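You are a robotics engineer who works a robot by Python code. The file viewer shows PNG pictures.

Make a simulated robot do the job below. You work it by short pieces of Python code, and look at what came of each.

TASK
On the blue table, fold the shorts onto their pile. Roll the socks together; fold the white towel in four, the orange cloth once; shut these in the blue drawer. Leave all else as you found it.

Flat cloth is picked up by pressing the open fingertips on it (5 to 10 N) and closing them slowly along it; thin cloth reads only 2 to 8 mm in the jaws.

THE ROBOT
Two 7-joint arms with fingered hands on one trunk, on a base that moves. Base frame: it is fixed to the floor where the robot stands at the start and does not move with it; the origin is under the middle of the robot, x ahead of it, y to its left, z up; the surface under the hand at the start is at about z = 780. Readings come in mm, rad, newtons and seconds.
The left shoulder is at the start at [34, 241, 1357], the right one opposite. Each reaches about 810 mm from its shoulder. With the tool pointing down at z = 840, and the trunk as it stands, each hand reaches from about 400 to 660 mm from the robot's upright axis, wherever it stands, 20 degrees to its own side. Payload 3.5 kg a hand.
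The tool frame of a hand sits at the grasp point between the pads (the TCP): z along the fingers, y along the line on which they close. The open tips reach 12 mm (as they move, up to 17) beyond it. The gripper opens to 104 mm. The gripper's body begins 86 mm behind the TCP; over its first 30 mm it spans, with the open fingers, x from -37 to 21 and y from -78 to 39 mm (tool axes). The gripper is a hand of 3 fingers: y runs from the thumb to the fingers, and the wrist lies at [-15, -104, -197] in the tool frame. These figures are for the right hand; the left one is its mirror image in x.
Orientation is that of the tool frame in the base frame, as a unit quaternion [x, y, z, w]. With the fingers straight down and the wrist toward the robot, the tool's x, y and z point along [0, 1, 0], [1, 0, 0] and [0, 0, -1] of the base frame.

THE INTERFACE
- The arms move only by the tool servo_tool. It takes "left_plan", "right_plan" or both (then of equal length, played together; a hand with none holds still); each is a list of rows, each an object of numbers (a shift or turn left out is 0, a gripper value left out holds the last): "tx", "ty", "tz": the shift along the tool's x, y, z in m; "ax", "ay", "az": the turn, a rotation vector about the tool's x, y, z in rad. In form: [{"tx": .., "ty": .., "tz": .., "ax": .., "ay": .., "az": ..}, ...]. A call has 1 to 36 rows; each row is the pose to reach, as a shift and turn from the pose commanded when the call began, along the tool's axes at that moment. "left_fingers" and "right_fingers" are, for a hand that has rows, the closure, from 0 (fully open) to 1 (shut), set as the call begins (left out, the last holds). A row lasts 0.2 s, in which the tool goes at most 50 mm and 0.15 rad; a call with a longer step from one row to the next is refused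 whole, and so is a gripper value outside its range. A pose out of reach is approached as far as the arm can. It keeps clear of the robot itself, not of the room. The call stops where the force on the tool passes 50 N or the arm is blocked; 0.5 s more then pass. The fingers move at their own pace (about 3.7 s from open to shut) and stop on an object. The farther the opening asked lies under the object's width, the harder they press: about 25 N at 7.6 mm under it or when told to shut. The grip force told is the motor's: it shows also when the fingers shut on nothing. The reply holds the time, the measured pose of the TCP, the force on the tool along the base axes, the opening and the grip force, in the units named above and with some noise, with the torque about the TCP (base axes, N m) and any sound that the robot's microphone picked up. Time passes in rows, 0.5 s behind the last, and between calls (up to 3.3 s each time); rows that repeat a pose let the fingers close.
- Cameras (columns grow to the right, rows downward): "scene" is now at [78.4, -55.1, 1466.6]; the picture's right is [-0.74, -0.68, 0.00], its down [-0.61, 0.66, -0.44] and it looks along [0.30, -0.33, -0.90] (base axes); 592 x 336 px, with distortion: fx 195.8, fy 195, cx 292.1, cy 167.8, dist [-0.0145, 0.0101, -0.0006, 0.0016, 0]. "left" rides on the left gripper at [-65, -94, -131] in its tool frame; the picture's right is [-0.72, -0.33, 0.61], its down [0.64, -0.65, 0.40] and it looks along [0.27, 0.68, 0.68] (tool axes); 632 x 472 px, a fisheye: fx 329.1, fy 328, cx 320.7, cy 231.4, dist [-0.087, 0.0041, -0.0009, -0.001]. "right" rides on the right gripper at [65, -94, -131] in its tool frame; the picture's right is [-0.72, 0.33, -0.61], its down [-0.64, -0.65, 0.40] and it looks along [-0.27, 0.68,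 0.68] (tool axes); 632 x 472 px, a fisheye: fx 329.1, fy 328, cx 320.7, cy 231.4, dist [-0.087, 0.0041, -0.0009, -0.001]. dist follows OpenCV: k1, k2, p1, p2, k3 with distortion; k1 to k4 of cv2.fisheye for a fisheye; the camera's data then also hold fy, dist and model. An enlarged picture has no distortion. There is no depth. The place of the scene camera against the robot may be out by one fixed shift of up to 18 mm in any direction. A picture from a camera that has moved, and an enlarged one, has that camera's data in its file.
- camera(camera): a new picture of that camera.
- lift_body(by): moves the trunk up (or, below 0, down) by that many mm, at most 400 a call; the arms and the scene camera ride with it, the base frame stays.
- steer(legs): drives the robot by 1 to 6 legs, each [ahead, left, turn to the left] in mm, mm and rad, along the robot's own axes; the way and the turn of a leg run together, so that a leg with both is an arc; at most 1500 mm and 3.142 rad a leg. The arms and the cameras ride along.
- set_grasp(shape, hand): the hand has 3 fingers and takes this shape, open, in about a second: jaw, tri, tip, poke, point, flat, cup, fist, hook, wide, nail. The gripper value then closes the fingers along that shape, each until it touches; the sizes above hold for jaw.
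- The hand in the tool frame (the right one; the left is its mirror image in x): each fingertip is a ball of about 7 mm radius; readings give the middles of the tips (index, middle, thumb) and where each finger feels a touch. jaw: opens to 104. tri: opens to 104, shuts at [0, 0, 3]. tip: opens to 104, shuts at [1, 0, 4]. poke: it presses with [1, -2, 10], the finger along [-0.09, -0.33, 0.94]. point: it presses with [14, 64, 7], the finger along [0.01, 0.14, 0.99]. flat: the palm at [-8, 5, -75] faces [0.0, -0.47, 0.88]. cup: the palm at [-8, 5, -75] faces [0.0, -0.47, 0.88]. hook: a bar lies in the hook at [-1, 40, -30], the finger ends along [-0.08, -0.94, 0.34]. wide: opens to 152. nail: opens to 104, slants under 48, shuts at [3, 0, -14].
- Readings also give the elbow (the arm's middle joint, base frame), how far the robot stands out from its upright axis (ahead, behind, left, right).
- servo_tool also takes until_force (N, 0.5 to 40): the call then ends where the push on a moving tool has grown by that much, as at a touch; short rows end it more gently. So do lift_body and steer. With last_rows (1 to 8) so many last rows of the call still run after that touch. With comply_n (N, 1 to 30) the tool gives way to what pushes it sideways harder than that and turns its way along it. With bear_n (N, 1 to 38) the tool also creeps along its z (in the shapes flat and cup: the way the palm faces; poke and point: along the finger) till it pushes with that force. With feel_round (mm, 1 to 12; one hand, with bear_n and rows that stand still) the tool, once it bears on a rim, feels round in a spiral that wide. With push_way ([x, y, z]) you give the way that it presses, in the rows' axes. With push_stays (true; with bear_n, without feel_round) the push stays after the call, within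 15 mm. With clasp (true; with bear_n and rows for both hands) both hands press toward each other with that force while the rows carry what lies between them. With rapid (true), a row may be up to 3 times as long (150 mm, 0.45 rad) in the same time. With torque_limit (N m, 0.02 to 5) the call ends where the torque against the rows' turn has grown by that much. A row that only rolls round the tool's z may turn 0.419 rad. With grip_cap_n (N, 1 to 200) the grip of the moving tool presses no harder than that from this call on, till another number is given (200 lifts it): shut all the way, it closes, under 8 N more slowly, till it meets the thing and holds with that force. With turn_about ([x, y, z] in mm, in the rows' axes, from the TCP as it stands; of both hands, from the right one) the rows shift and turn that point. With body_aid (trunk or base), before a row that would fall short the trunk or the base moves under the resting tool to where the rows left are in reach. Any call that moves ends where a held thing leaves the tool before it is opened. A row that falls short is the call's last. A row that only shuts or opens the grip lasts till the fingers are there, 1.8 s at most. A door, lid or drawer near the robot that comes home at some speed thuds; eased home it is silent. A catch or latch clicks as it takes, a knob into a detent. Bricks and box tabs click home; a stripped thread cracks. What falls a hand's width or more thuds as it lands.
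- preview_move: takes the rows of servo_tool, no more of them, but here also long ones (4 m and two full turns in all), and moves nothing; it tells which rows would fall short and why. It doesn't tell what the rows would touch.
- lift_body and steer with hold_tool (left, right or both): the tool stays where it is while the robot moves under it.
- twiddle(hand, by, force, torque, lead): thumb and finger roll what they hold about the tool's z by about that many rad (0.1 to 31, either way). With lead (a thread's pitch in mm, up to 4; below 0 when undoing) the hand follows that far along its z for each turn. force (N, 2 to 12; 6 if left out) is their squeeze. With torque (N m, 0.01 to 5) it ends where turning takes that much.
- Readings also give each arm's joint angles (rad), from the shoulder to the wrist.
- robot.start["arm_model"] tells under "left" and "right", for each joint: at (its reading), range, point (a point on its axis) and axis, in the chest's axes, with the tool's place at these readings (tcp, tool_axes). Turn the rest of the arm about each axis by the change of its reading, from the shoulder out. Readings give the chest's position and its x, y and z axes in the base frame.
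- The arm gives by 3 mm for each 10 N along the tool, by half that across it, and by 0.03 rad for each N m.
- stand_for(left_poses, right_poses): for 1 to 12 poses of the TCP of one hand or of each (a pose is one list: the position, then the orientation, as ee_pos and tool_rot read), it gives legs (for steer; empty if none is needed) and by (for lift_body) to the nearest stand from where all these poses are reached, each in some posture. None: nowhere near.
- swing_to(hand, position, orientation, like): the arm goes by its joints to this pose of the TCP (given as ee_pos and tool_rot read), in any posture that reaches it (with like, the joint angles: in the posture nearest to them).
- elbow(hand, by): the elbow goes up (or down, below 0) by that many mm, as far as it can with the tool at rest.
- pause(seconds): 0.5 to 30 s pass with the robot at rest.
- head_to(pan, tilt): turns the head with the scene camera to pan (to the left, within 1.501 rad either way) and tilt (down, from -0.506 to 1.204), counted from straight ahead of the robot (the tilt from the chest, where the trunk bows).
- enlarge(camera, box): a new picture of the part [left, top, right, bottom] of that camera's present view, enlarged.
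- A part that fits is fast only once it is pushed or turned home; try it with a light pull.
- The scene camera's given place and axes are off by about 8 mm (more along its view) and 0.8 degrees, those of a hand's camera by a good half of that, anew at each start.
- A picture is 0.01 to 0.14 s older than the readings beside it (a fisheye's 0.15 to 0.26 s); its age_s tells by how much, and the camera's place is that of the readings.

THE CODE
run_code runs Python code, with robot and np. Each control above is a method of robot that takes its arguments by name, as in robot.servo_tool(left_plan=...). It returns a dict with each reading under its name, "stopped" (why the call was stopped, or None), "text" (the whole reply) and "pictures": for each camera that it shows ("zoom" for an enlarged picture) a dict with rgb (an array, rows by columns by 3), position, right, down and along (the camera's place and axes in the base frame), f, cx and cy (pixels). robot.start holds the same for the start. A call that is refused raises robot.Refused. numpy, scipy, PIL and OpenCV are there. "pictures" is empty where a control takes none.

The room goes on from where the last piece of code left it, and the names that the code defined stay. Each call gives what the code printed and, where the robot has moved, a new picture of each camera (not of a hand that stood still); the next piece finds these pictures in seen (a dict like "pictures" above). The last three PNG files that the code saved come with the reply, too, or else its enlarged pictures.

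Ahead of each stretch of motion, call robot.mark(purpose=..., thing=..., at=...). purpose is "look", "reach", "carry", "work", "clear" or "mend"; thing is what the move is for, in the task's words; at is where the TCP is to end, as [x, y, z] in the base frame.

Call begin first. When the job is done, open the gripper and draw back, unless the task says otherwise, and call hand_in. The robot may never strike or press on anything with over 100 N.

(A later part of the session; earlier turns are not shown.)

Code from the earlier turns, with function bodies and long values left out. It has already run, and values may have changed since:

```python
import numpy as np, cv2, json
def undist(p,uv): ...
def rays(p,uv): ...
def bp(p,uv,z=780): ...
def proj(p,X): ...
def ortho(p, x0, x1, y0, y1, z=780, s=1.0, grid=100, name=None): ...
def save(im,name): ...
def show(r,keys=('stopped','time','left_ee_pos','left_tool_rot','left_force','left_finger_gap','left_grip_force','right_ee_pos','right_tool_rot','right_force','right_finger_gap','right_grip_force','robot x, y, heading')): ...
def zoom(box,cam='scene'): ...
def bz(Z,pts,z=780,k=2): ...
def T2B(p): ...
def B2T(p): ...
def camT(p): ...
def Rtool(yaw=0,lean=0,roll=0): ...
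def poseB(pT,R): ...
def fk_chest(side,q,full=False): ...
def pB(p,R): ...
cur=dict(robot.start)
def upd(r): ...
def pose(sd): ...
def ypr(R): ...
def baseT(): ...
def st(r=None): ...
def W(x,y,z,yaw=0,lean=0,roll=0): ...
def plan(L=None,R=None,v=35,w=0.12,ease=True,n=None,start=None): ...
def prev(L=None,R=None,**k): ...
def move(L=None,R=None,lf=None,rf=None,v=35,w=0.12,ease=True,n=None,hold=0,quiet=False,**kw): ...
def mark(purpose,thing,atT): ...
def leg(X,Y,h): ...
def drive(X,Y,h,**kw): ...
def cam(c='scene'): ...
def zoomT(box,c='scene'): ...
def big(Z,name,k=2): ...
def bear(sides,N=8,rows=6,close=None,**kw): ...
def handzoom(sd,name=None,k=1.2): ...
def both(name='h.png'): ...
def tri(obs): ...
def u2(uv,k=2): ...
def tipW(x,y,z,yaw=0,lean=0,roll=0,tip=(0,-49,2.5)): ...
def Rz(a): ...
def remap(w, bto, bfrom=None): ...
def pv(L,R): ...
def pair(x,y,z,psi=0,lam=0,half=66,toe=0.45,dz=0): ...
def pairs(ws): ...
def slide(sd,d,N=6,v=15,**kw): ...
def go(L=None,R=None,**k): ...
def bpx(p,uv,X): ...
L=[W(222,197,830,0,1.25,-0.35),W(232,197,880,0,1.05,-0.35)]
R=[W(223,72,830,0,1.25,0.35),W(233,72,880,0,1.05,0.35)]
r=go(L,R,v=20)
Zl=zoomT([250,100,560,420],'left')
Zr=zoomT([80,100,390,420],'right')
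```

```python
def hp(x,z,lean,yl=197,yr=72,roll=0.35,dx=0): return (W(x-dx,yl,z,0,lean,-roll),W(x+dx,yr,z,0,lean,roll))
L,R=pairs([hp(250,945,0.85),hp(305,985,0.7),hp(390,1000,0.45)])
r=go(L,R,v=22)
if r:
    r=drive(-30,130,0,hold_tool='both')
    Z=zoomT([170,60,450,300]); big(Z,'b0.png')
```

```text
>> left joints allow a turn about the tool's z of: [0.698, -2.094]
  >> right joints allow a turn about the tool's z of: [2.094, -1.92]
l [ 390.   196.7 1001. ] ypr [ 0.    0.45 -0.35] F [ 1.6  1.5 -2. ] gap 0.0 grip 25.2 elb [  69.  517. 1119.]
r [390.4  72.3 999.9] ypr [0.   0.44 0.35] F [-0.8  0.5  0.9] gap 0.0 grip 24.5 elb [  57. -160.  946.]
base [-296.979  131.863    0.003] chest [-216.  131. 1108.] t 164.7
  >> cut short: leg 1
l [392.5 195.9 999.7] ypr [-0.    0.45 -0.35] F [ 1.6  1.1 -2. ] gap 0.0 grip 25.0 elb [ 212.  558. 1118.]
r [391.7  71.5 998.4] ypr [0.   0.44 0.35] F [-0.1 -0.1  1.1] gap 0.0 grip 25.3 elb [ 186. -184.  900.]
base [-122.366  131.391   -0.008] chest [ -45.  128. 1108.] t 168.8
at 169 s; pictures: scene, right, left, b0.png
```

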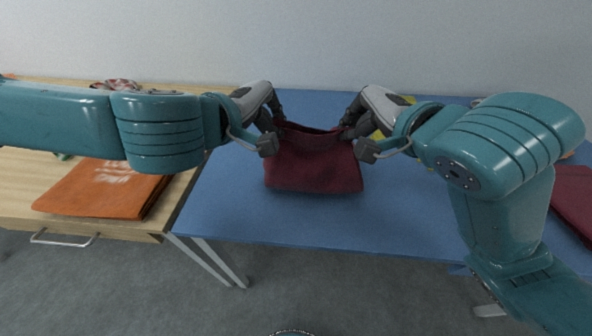

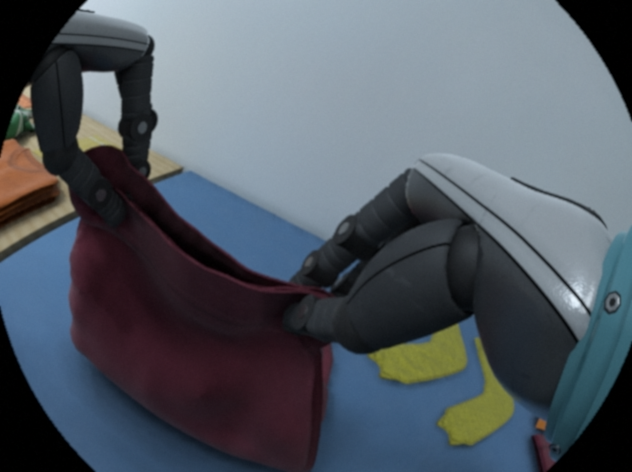

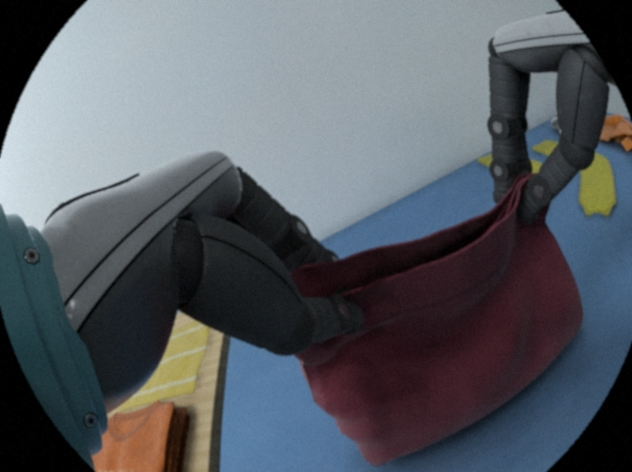

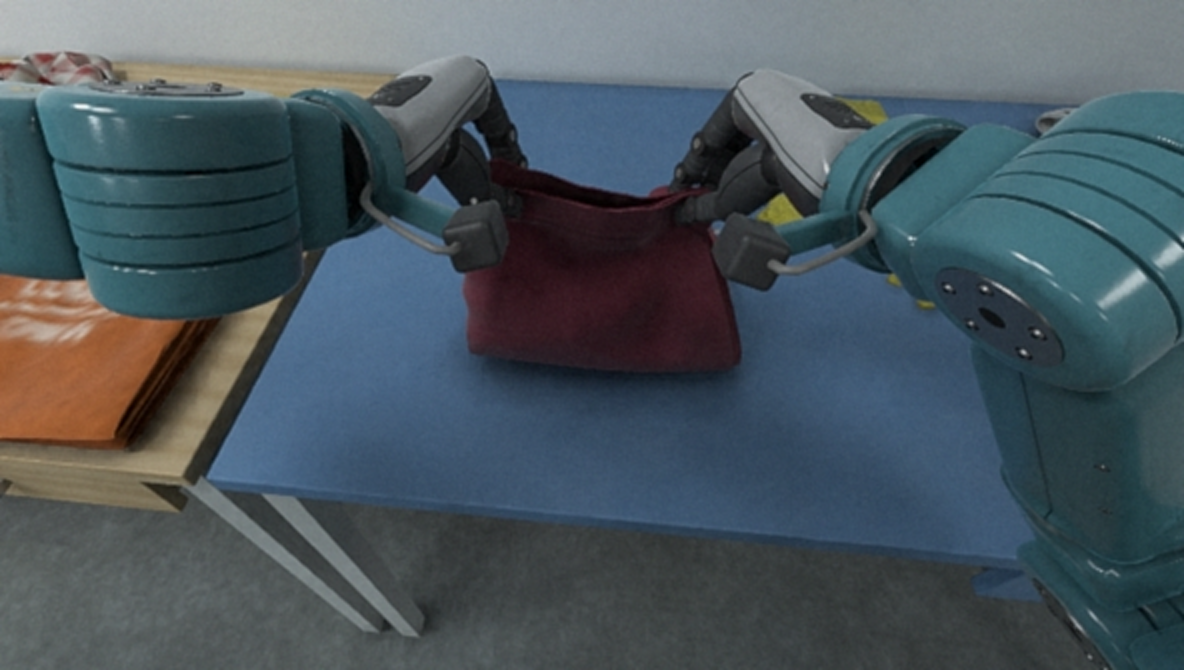

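```python
print('arch tip',bz(Z,[[662,188]],825),bz(Z,[[662,188]],815))
PL=cam('left');PR=cam('right')
print('fold corners',tri([(Z,u2([738,368])),(PR,[312,468])]),tri([(Z,u2([470,352])),(PL,[375,464])]))
L,R=pairs([hp(470,982,0.3),hp(550,925,0.12),hp(595,865,0.0)])
print(pv(L,R))
```

```text
arch tip [[640.  43. 825.]] [[653.  40. 815.]]
fold corners (array([404.5, -26.1, 786.1]), [0.9, 0.9]) (array([374.4, 236.6, 821.5]), [2.1, 2.1])
every row is in reach
at 169 s; pictures: scene
```

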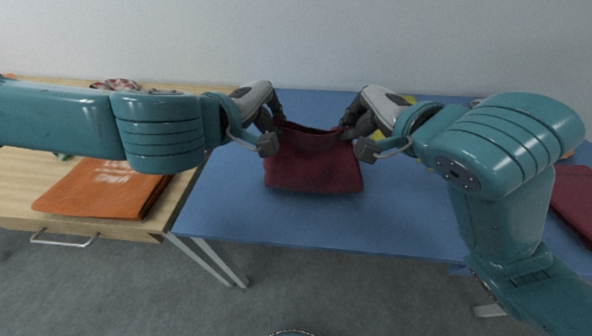

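```python
mark('work','the shorts',[657,108,815])
L,R=pairs([hp(480,972,0.3,212,87,dx=2)])
r=go(L,R,v=25)
if r:
    r=drive(-45,140,0)
    L,R=pairs([hp(608,905,0.05,228,103,dx=4),hp(645,835,-0.15,233,108,dx=5)])
    r=go(L,R,v=22)
    Z=zoomT([190,70,430,250]); big(Z,'b0.png')
    ortho(Z,300,800,-100,450,s=1.4,z=795,name='o1.png',grid=50);
```

```text
>> left joints allow a turn about the tool's z of: [0.698, -2.094]
  >> right joints allow a turn about the tool's z of: [0.873, -3.665]
l [477.9 211.9 972. ] ypr [-0.    0.3  -0.35] F [ 1.   0.9 -1.5] gap 0.0 grip 25.4 elb [ 216.  552. 1113.]
r [481.1  87.4 972.3] ypr [0.01 0.31 0.35] F [-0.1  0.2  1.1] gap 0.0 grip 25.0 elb [ 209. -159.  920.]
base [-122.46   131.356   -0.008] chest [ -45.  128. 1108.] t 171.4
l [553.5 225.2 971.9] ypr [ 0.    0.3  -0.35] F [ 1.3  1.  -2. ] gap 0.0 grip 25.1 elb [ 289.  563. 1113.]
r [557.5 100.8 972. ] ypr [0.01 0.3  0.35] F [-0.3 -0.   1.2] gap 0.0 grip 25.1 elb [ 288. -148.  920.]
base [-51.33  136.894   0.002] chest [  31.  138. 1108.] t 172.7
  >> left joints allow a turn about the tool's z of: [0.873, -1.047]
  >> right joints allow a turn about the tool's z of: [0.698, -0.873]
l [640.  233.2 835.7] ypr [-0.   -0.15 -0.35] F [ 0.9 -0.1 -0.1] gap 0.0 grip 24.5 elb [ 335.  473. 1070.]
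r [649.9 107.8 836. ] ypr [-0.   -0.15  0.35] F [ 0.4 -0.   0.7] gap 0.0 grip 24.9 elb [327. -97. 980.]
base [-50.92  136.939   0.002] chest [  31.  138. 1109.] t 175.5
at 176 s; pictures: scene, right, left, b0.png, o1.png
```

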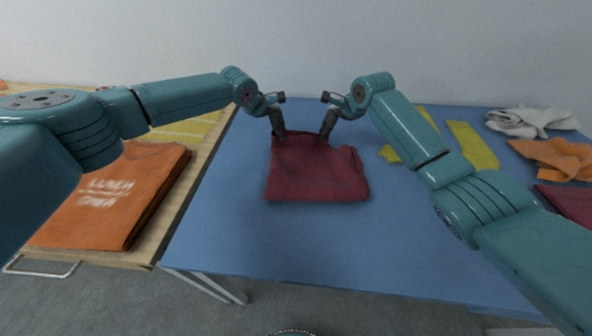

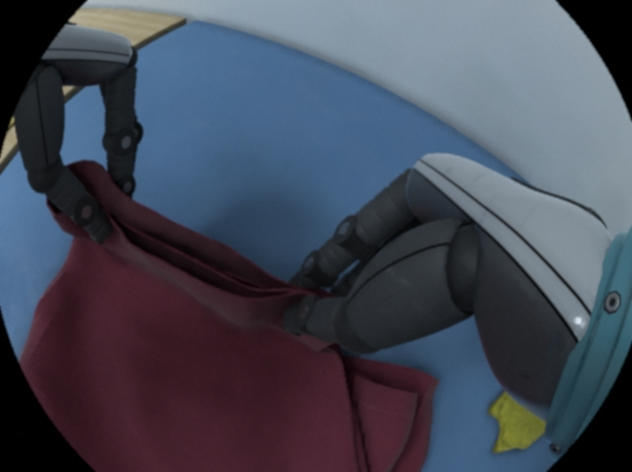

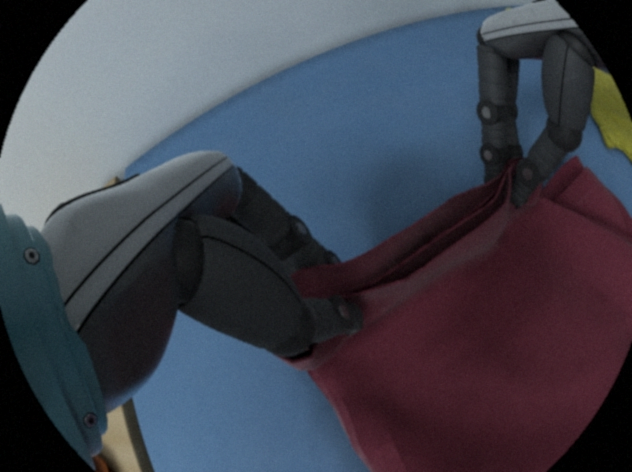

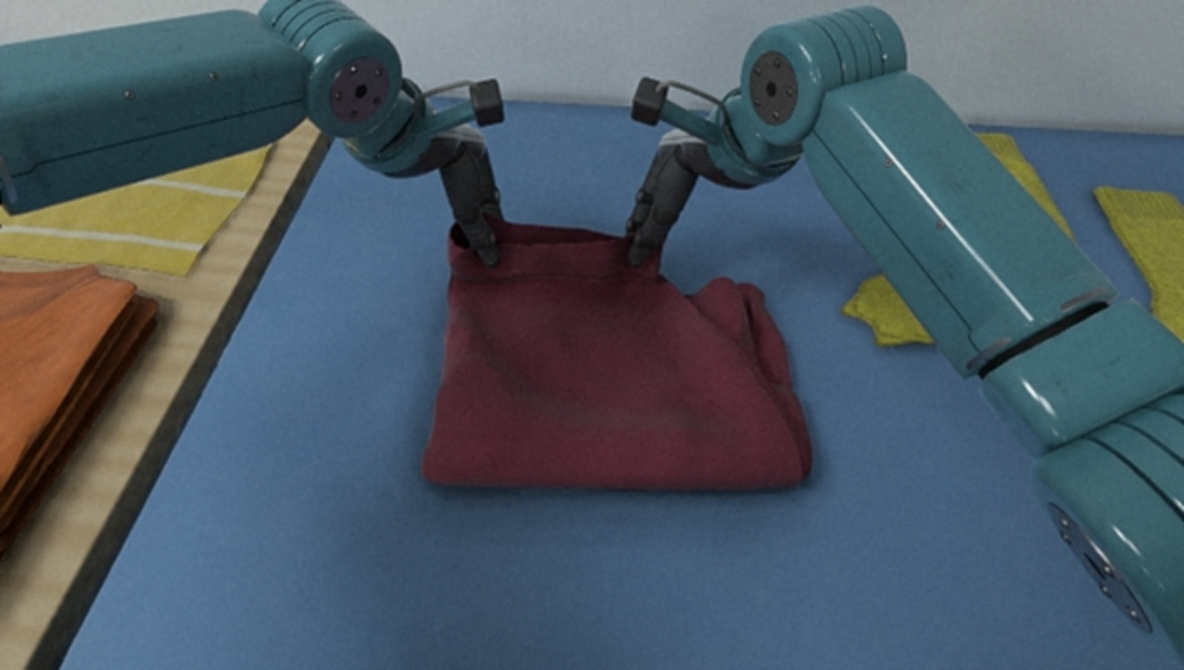

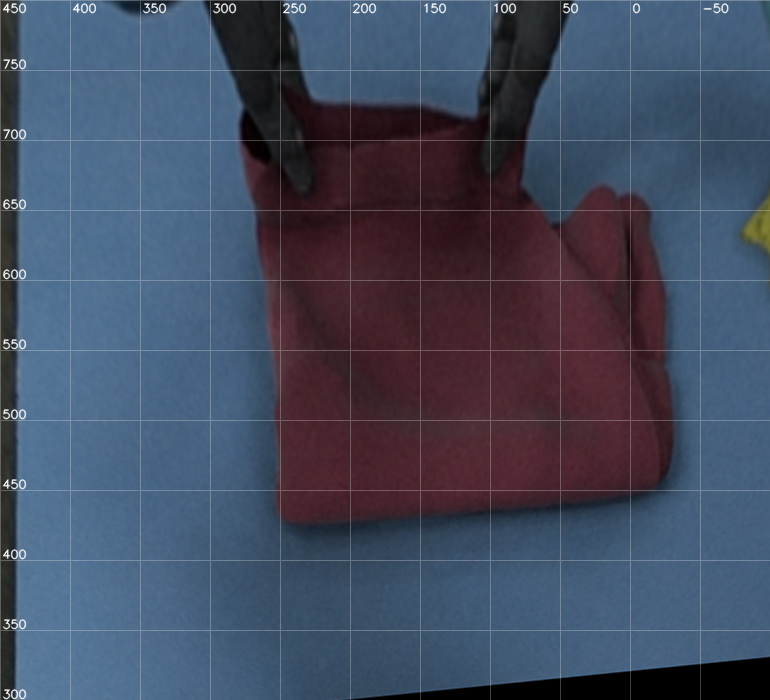

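```python
L,R=pairs([hp(654,818,-0.15,233,108,dx=5)])
r=go(L,R,v=12)
mark('clear','the shorts',[690,108,860])
L,R=pairs([hp(660,816,-0.05,233,108,dx=5)])
r=go(L,R,lf=0.72,rf=0.72,n=4)
L,R=pairs([hp(700,813,0.2,233,108,dx=5),hp(712,850,0.25,240,98,dx=5),hp(640,885,0.15,255,75,roll=0.3)])
r=go(L,R,v=20)
Z=zoomT([190,70,430,250]); big(Z,'b0.png')
ortho(Z,300,800,-100,450,s=1.4,z=795,name='o1.png',grid=50);
```

```text
>> left joints allow a turn about the tool's z of: [0.873, -0.873]
  >> right joints allow a turn about the tool's z of: [0.524, -0.698]
l [648.9 233.  817.4] ypr [ 0.   -0.15 -0.35] F [1.4 0.4 0.4] gap 0.0 grip 25.1 elb [ 338.  460. 1058.]
r [658.9 107.9 817.6] ypr [ 0.   -0.15  0.35] F [0.5 0.5 1.7] gap 0.0 grip 24.7 elb [328. -88. 983.]
base [-50.92  136.939   0.002] chest [  31.  138. 1109.] t 176.9
  >> left joints allow a turn about the tool's z of: [0.873, -1.047]
  >> right joints allow a turn about the tool's z of: [0.698, -0.698]
l [655.3 233.  816.2] ypr [ 0.   -0.05 -0.35] F [ 0.6  0.5 -0.5] gap 31.2 grip 10.7 elb [ 334.  471. 1056.]
r [665.1 108.1 815.7] ypr [-0.   -0.06  0.35] F [ 0.4 -0.2  0.5] gap 30.0 grip 0.1 elb [322. -96. 969.]
base [-50.92  136.939   0.002] chest [  31.  138. 1109.] t 178.2
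STOPPED: stopped in row 5 (left hand): the held thing left the tool; the commanded pose is now the measured one
  >> left joints allow a turn about the tool's z of: [0.175, -1.222]
  >> right joints allow a turn about the tool's z of: [0.873, -0.349]
  >> stopped in row 5 (left hand): the held thing left the tool; the commanded pose is now the measured one
l [703.6 236.2 833.8] ypr [-0.    0.24 -0.35] F [ 1.4  0.6 -0.7] gap 27.7 grip 0.1 elb [ 333.  470. 1049.]
r [713.8 103.1 834.5] ypr [0.   0.24 0.35] F [ 0.1 -0.4  1.6] gap 30.0 grip 0.0 elb [319. -99. 962.]
base [-51.014 136.904   0.002] chest [  31.  138. 1109.] t 179.9
at 180 s; pictures: scene, right, left, b0.png, o1.png
```

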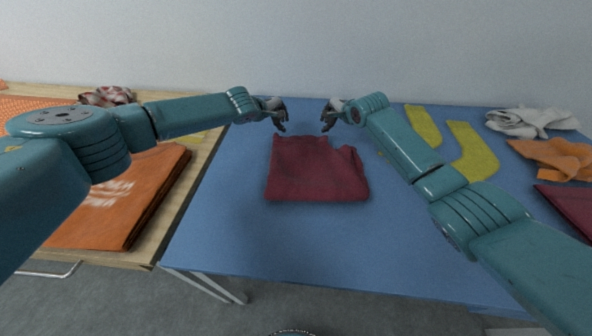

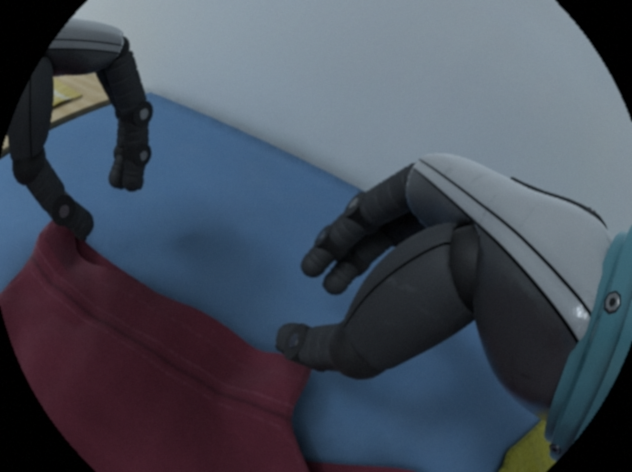

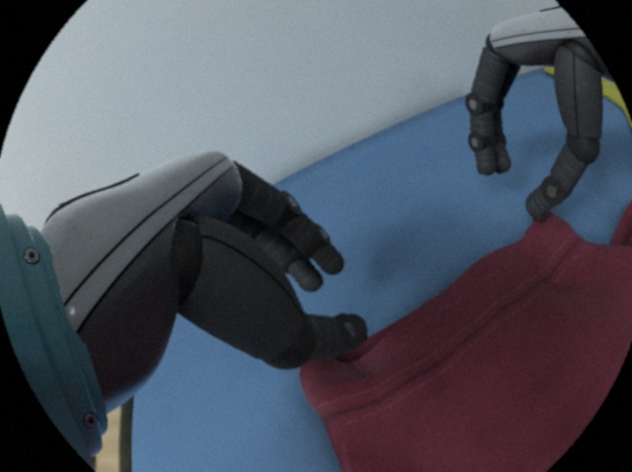

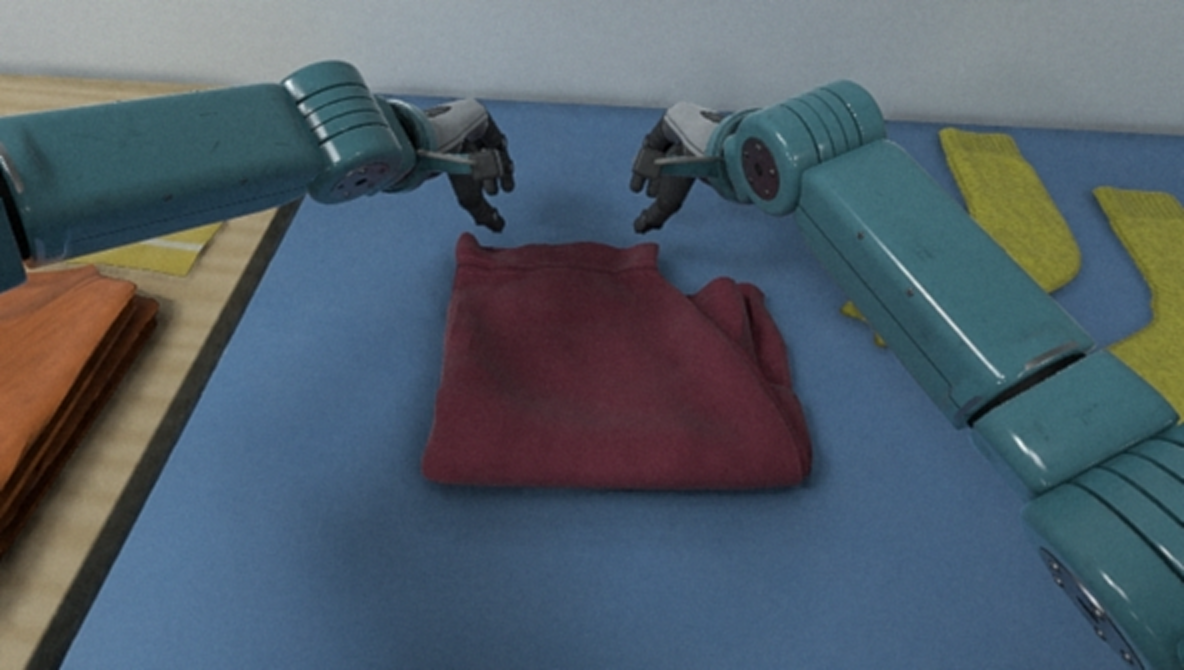

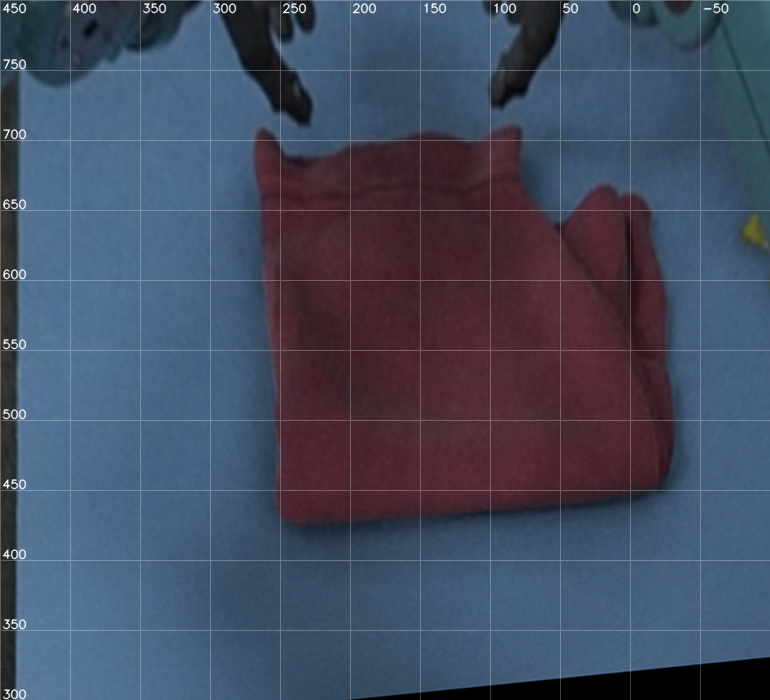

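```python
mark('reach','the shorts',[545,45,803])
L=[W(670,240,870,-0.05,0.15,-0.25),W(560,222,865,-0.2,0,-0.05),W(535,218,822,-0.25,0,0)]
R=[W(680,85,870,0.1,0.15,0.25),W(572,50,865,0.3,0,0.05),W(548,48,822,0.35,0,0)]
r=go(L,R,v=35)
if r:
    r=bear(['left','right'],6,rows=12)
    Z=zoomT([190,70,430,250]); big(Z,'b0.png')
```

```text
>> left joints allow a turn about the tool's z of: [1.92, -2.094]
  >> right joints allow a turn about the tool's z of: [1.047, -1.745]
l [534.8 217.9 822. ] ypr [-0.25  0.    0.  ] F [-0.4 -0.1  0.2] gap 28.1 grip 0.0 elb [ 326.  504. 1092.]
r [547.7  47.8 821.2] ypr [ 0.35  0.   -0.  ] F [ 0.7 -0.2  0.7] gap 30.0 grip 0.1 elb [ 277. -198.  926.]
base [-50.92  136.939   0.002] chest [  31.  138. 1108.] t 182.1
  >> left_mean force: [0.03, 0.2, 1.19]
  >> right_mean force: [0.41, -0.3, 1.18]
  >> left joints allow a turn about the tool's z of: [0.524, -2.094]
  >> right joints allow a turn about the tool's z of: [1.222, -1.745]
l [535.1 218.4 800.4] ypr [-0.25  0.    0.  ] F [0.2 0.8 4.3] gap 30.8 grip 0.1 elb [ 325.  502. 1078.]
r [547.8  47.7 803.4] ypr [ 0.35  0.   -0.  ] F [ 0.9 -0.3  2.5] gap 30.0 grip 0.2 elb [ 272. -197.  919.]
base [-50.92  136.939   0.002] chest [  31.  138. 1109.] t 184.9
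at 185 s; pictures: scene, right, left, b0.png
```

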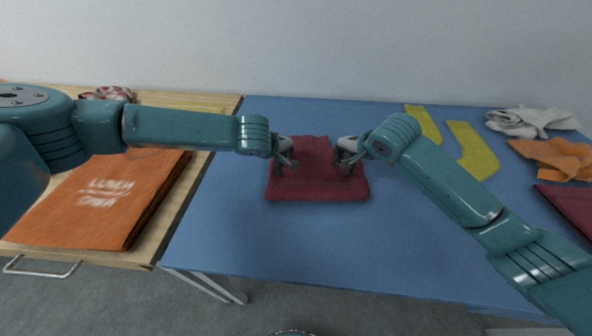

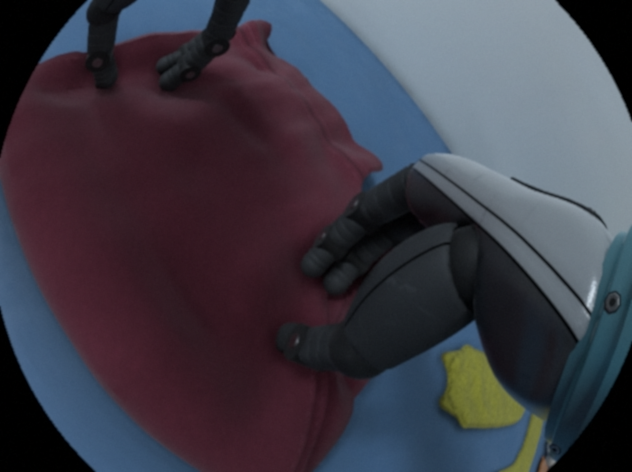

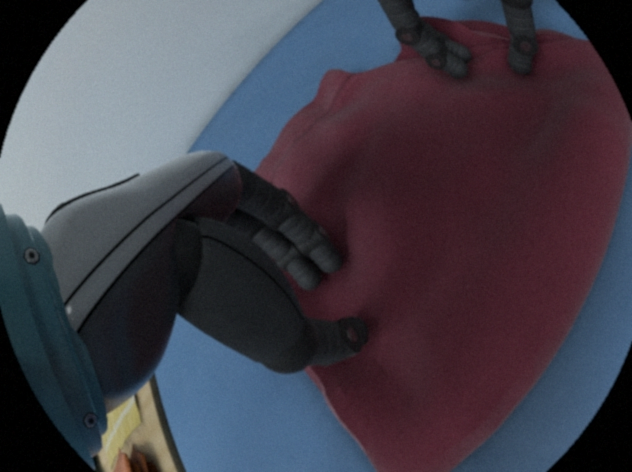

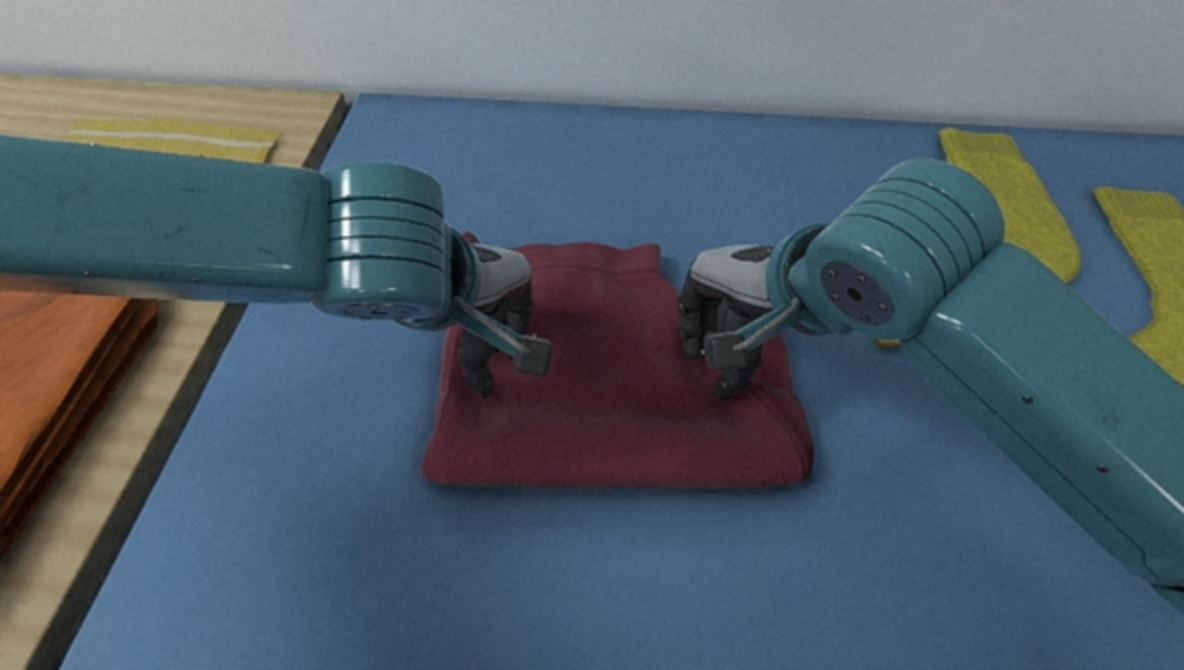

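```python
mark('carry','the shorts',[303,48,802])
pl_,Rl=pose('left'); pr_,Rr=pose('right')
pl=plan([(pl_+[-25,0,0],Rz(-0.07)@Rl)],[(pr_+[-38,0,0],Rz(-0.07)@Rr)],v=8)
r=upd(robot.servo_tool(**pl,bear_n=6)); st(r)
Z=zoomT([190,70,430,250]); big(Z,'b0.png')
ortho(Z,300,800,-100,450,s=1.4,z=795,name='o1.png',grid=50);
```

```text
>> left joints allow a turn about the tool's z of: [0.524, -2.443]
  >> right joints allow a turn about the tool's z of: [1.396, -2.269]
l [511.4 217.7 799.6] ypr [-0.32  0.    0.  ] F [2.  0.  5.5] gap 30.4 grip 0.0 elb [ 320.  514. 1077.]
r [511.2  48.2 800.5] ypr [0.28 0.01 0.  ] F [ 2.6 -0.   5.6] gap 27.7 grip 0.1 elb [ 255. -206.  905.]
base [-50.92  136.939   0.002] chest [  30.  138. 1108.] t 186.8
at 187 s; pictures: scene, right, left, b0.png, o1.png
```

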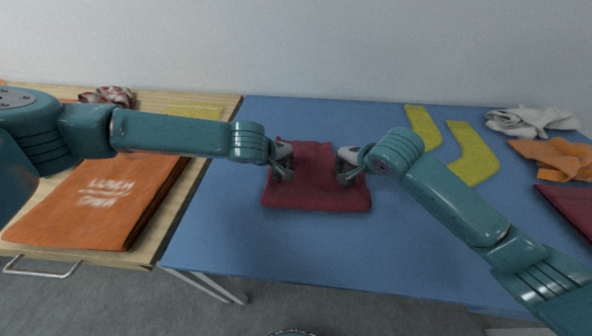

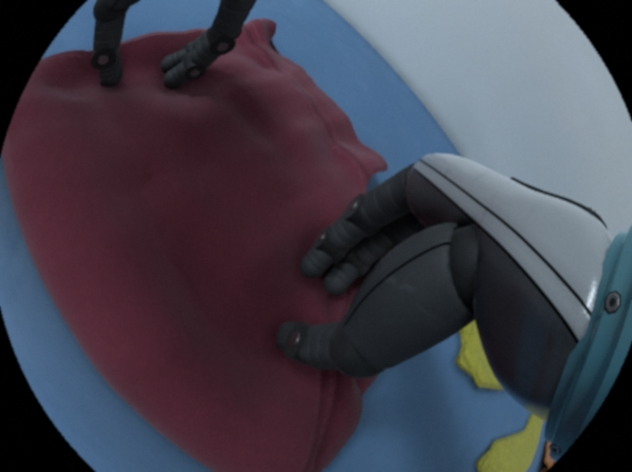

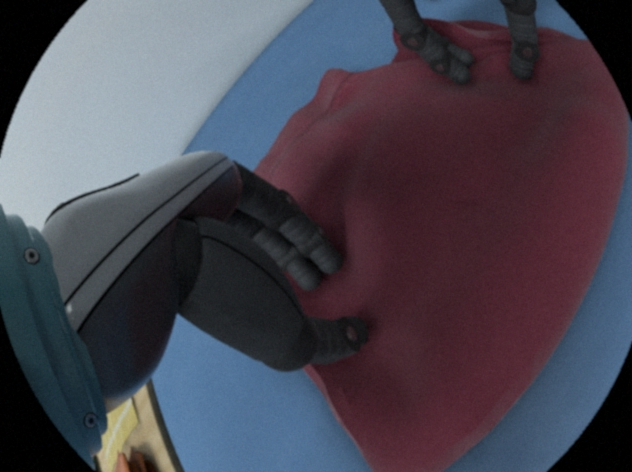

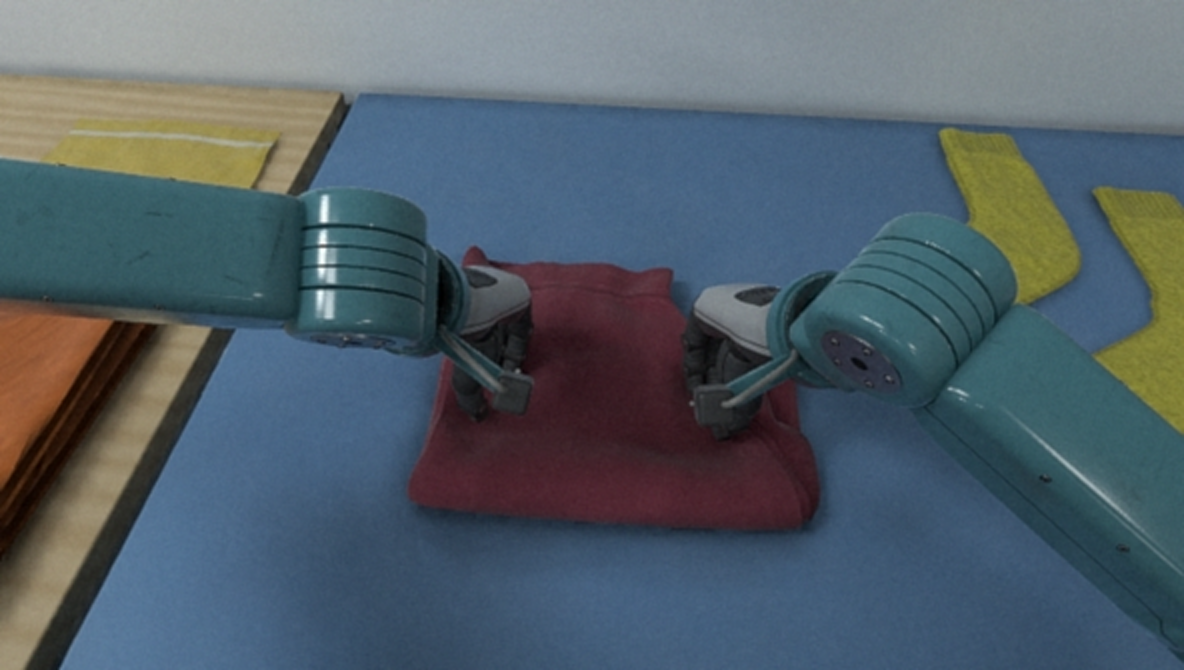

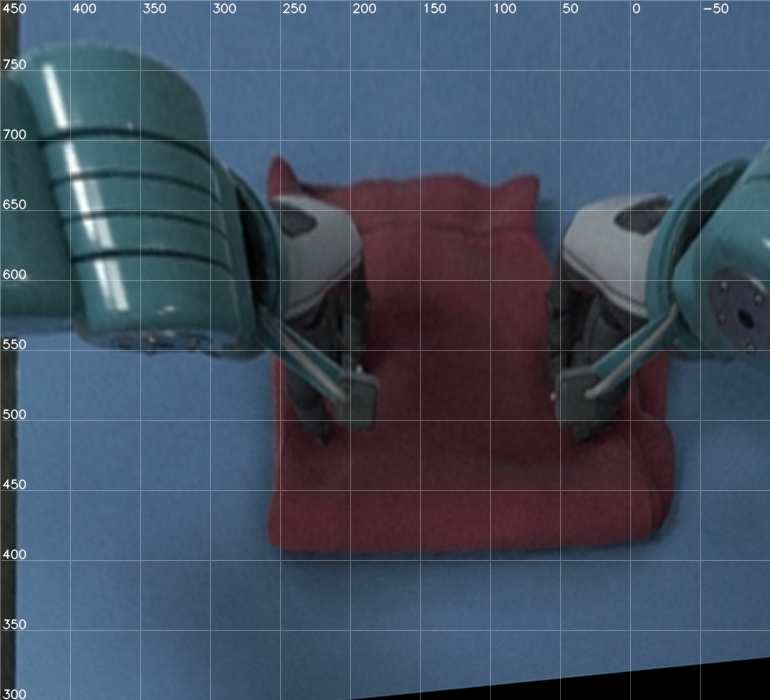

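```python
r=drive(-273,137,0)
if not r['stopped']:
    mark('reach','the shorts',[222,25,797])
    L=[W(288,220,850,-0.28,0.05,-0.02),W(200,235,880,-0.15,0.35,-0.1),W(135,225,850,0,0.6,-0.15),W(135,215,795,0,1.3,-0.25)]
    R=[W(288,46,850,0.25,0.05,0.02),W(215,30,878,0.15,0.1,0.1),W(150,25,835,0,0.4,0.15),W(135,25,795,0,1.3,0.25)]
    print(pv(L,R))
    Z=zoomT([200,110,420,260]); big(Z,'b0.png')
    ortho(Z,130,600,-100,450,s=1.4,z=795,name='o1.png',grid=50);
```

```text
l [291.  215.1 799.4] ypr [-0.32 -0.    0.  ] F [-2.5  0.1  6.8] gap 30.4 grip 0.1 elb [ 103.  513. 1076.]
r [290.6  46.2 800.5] ypr [ 0.28 -0.    0.  ] F [-0.2  0.7  4.9] gap 21.3 grip 0.3 elb [  35. -207.  905.]
base [-266.544  137.525    0.   ] chest [-188.  137. 1109.] t 191.6
left hand would fall short: row 5, 6, 7, 8, 9, 10, 11, 12 (row 5: joint 4 at its end (1 is at the shoulder); short by 30.0 mm and 0.105 rad; another posture of the arm reaches the last pose; with body_aid the robot looks for a place from which the rows are in reach) | right hand would fall short: row 6, 7, 8, 9, 10, 11, 12, 13, 14 (row 6: joint 4 at its end (1 is at the shoulder); short by 26.0 mm and 0.105 rad; another posture of the arm reaches the last pose; with body_aid the robot looks for a place from which the rows are in reach)
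at 192 s; pictures: scene, right, left, b0.png, o1.png
```

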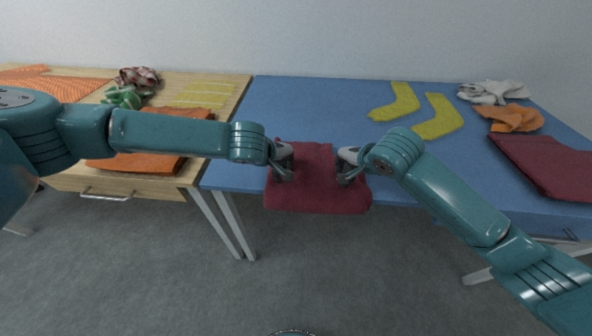

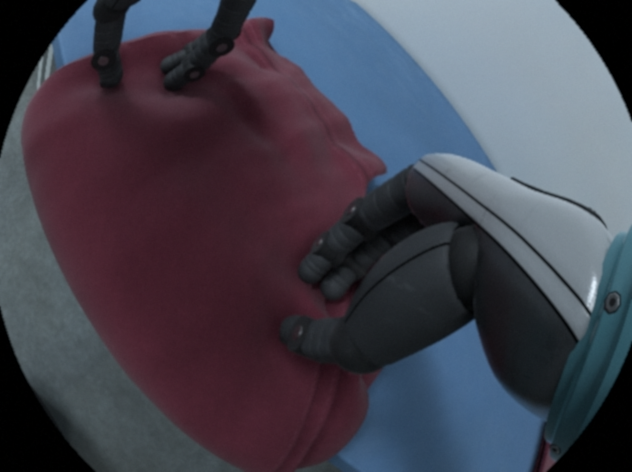

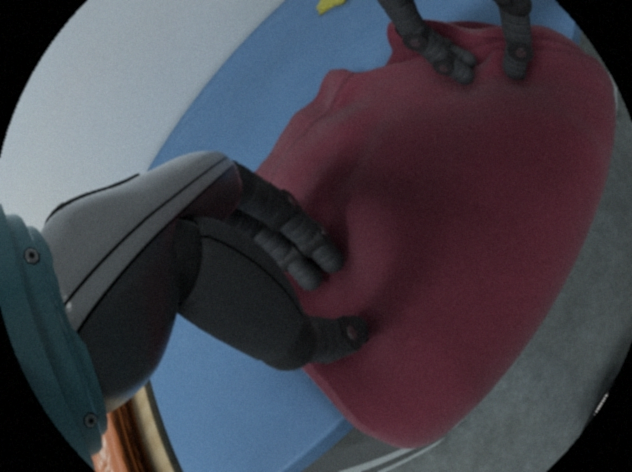

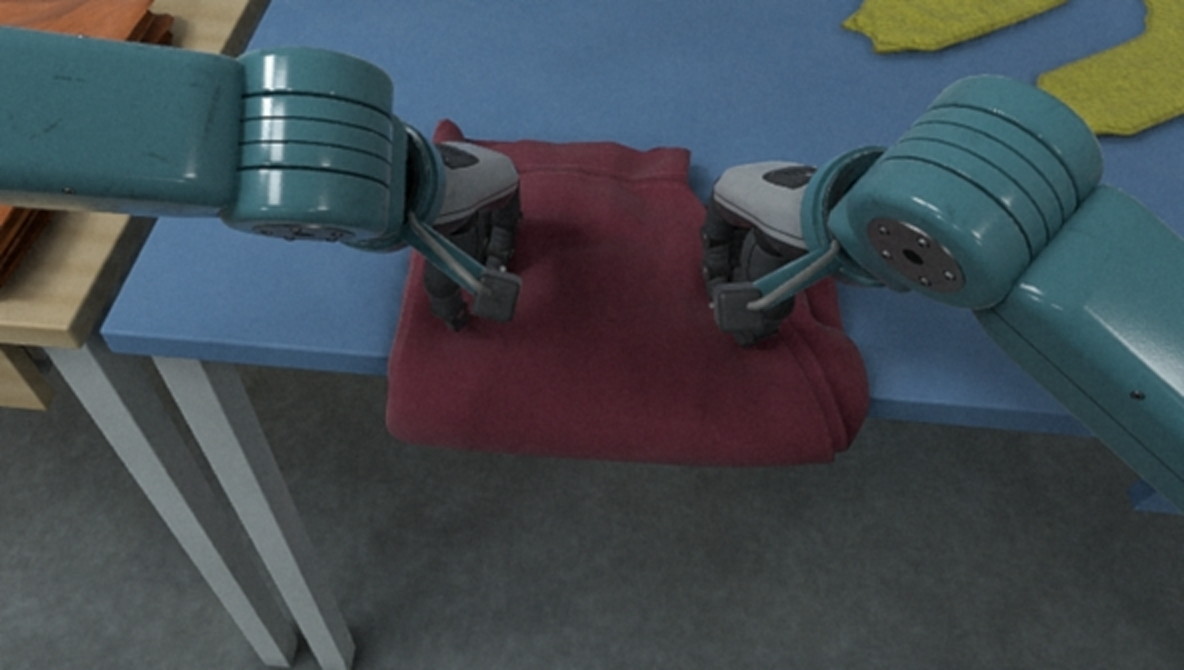

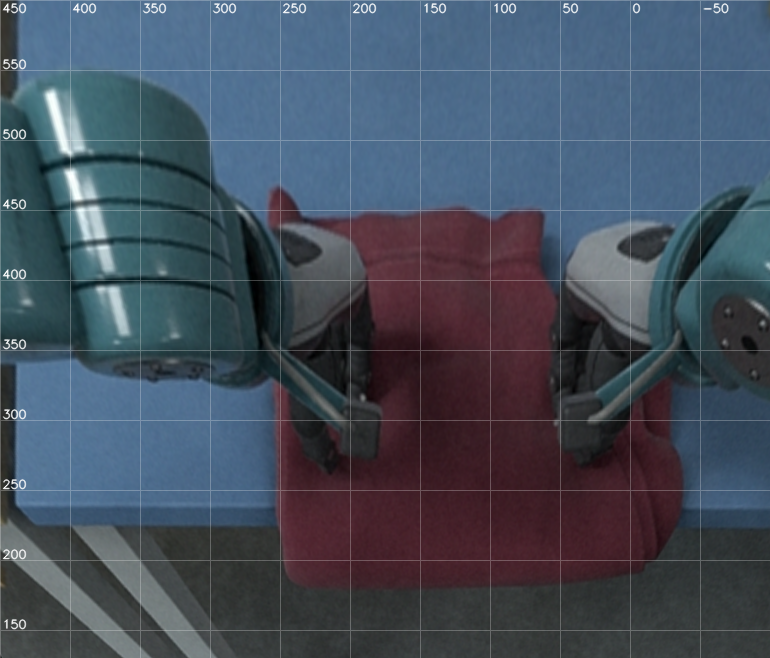

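```python
L=[W(285,220,860,-0.25,0.15,-0.05)]; R=[W(285,42,860,0.22,0.15,0.05)]
r=go(L,R,v=25,lf=0.1,rf=0.1)
mark('look','the room beside the pile',[285,42,860])
r=upd(robot.head_to(pan=-1.3,tilt=0.5))
PH=cam()
Zw=zoomT([0,0,592,336]); big(Zw,'b0.png')
```

```text
>> left joints allow a turn about the tool's z of: [0.698, -2.094]
  >> right joints allow a turn about the tool's z of: [0.698, -3.665]
l [285.7 219.9 860.1] ypr [-0.25  0.15 -0.05] F [ 0.1  0.6 -0.5] gap 95.8 grip 0.1 elb [  87.  541. 1092.]
r [285.4  41.8 859.7] ypr [0.22 0.15 0.05] F [0.3 0.1 0.5] gap 92.3 grip 0.1 elb [  30. -220.  908.]
base [-266.673  137.584    0.   ] chest [-188.  137. 1109.] t 197.7
at 200 s; pictures: scene, right, left, b0.png
```

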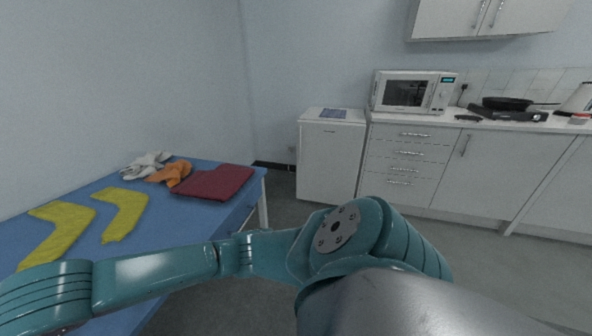

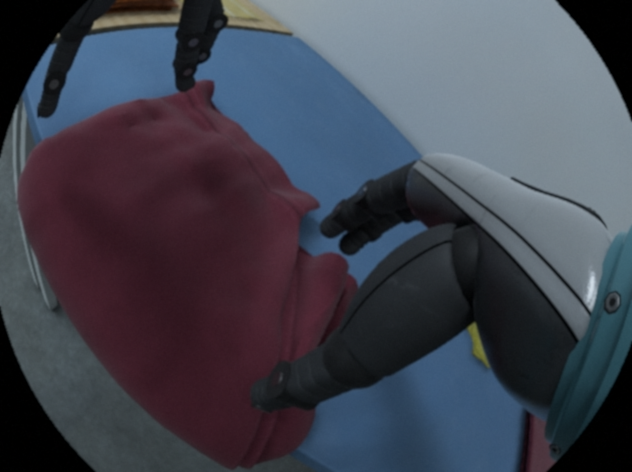

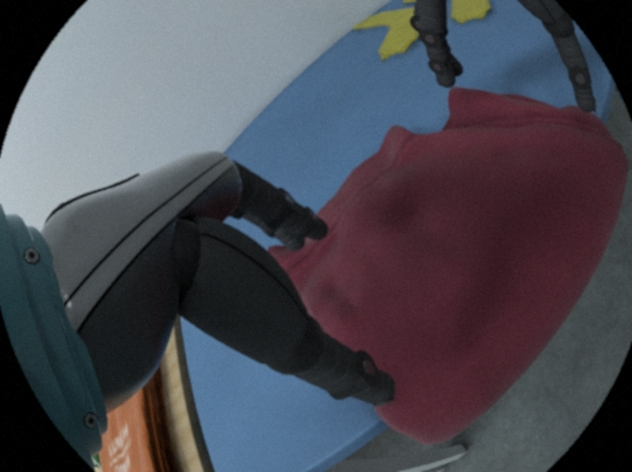

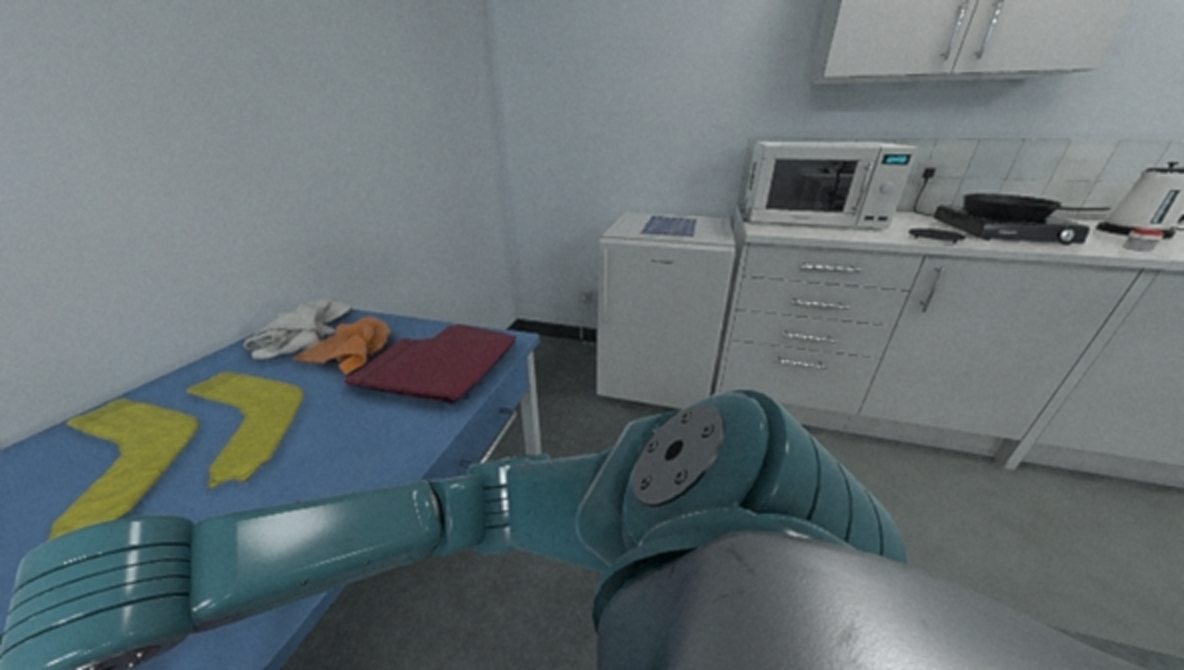

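```python
print('fridge foot',bz(Zw,[[598,393],[1020,440]],0))
r=upd(robot.head_to(pan=0.0,tilt=0.8))
mark('reach','the shorts',[222,25,797])
r=drive(-345,125,0)
L=[W(150,215,852,-0.1,0.4,-0.15),W(135,215,810,0,0.9,-0.2),W(145,215,790,0,1.35,-0.25)]
R=[W(150,28,850,0.1,0.35,0.15),W(135,22,810,0,0.85,0.2),W(145,22,790,0,1.35,0.25)]
r=go(L,R,v=35,w=0.13)
if r:
    Zl=zoomT([250,100,560,420],'left'); Zr=zoomT([80,100,390,420],'right')
    save(np.hstack([Zl['rgb'],Zr['rgb']]),'b1.png')
```

```text
fridge foot [[  272. -1598.     0.]
 [-1678. -1769.     0.]]
l [207.4 208.1 859.4] ypr [-0.25  0.15 -0.05] F [-0.1  0.6 -0.3] gap 95.8 grip 0.1 elb [   9.  529. 1092.]
r [207.2  29.9 859.5] ypr [0.22 0.15 0.05] F [-0.2  0.   1.1] gap 92.3 grip 0.1 elb [ -48. -232.  908.]
base [-344.168  128.506   -0.004] chest [-266.  126. 1109.] t 203.1
  >> left joints allow a turn about the tool's z of: [4.538, -2.443]
  >> right joints allow a turn about the tool's z of: [2.094, -2.793]
l [143.8 215.1 790.3] ypr [ 0.01  1.35 -0.26] F [ 2.6  2.4 -2.5] gap 95.8 grip 0.1 elb [-62. 497. 902.]
r [144.1  22.  790.2] ypr [-0.02  1.35  0.26] F [-0.9 -0.   3.2] gap 92.3 grip 0.1 elb [-217. -248.  834.]
base [-344.484  128.495   -0.004] chest [-266.  126. 1109.] t 206.2
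at 206 s; pictures: scene, right, left, b1.png
```

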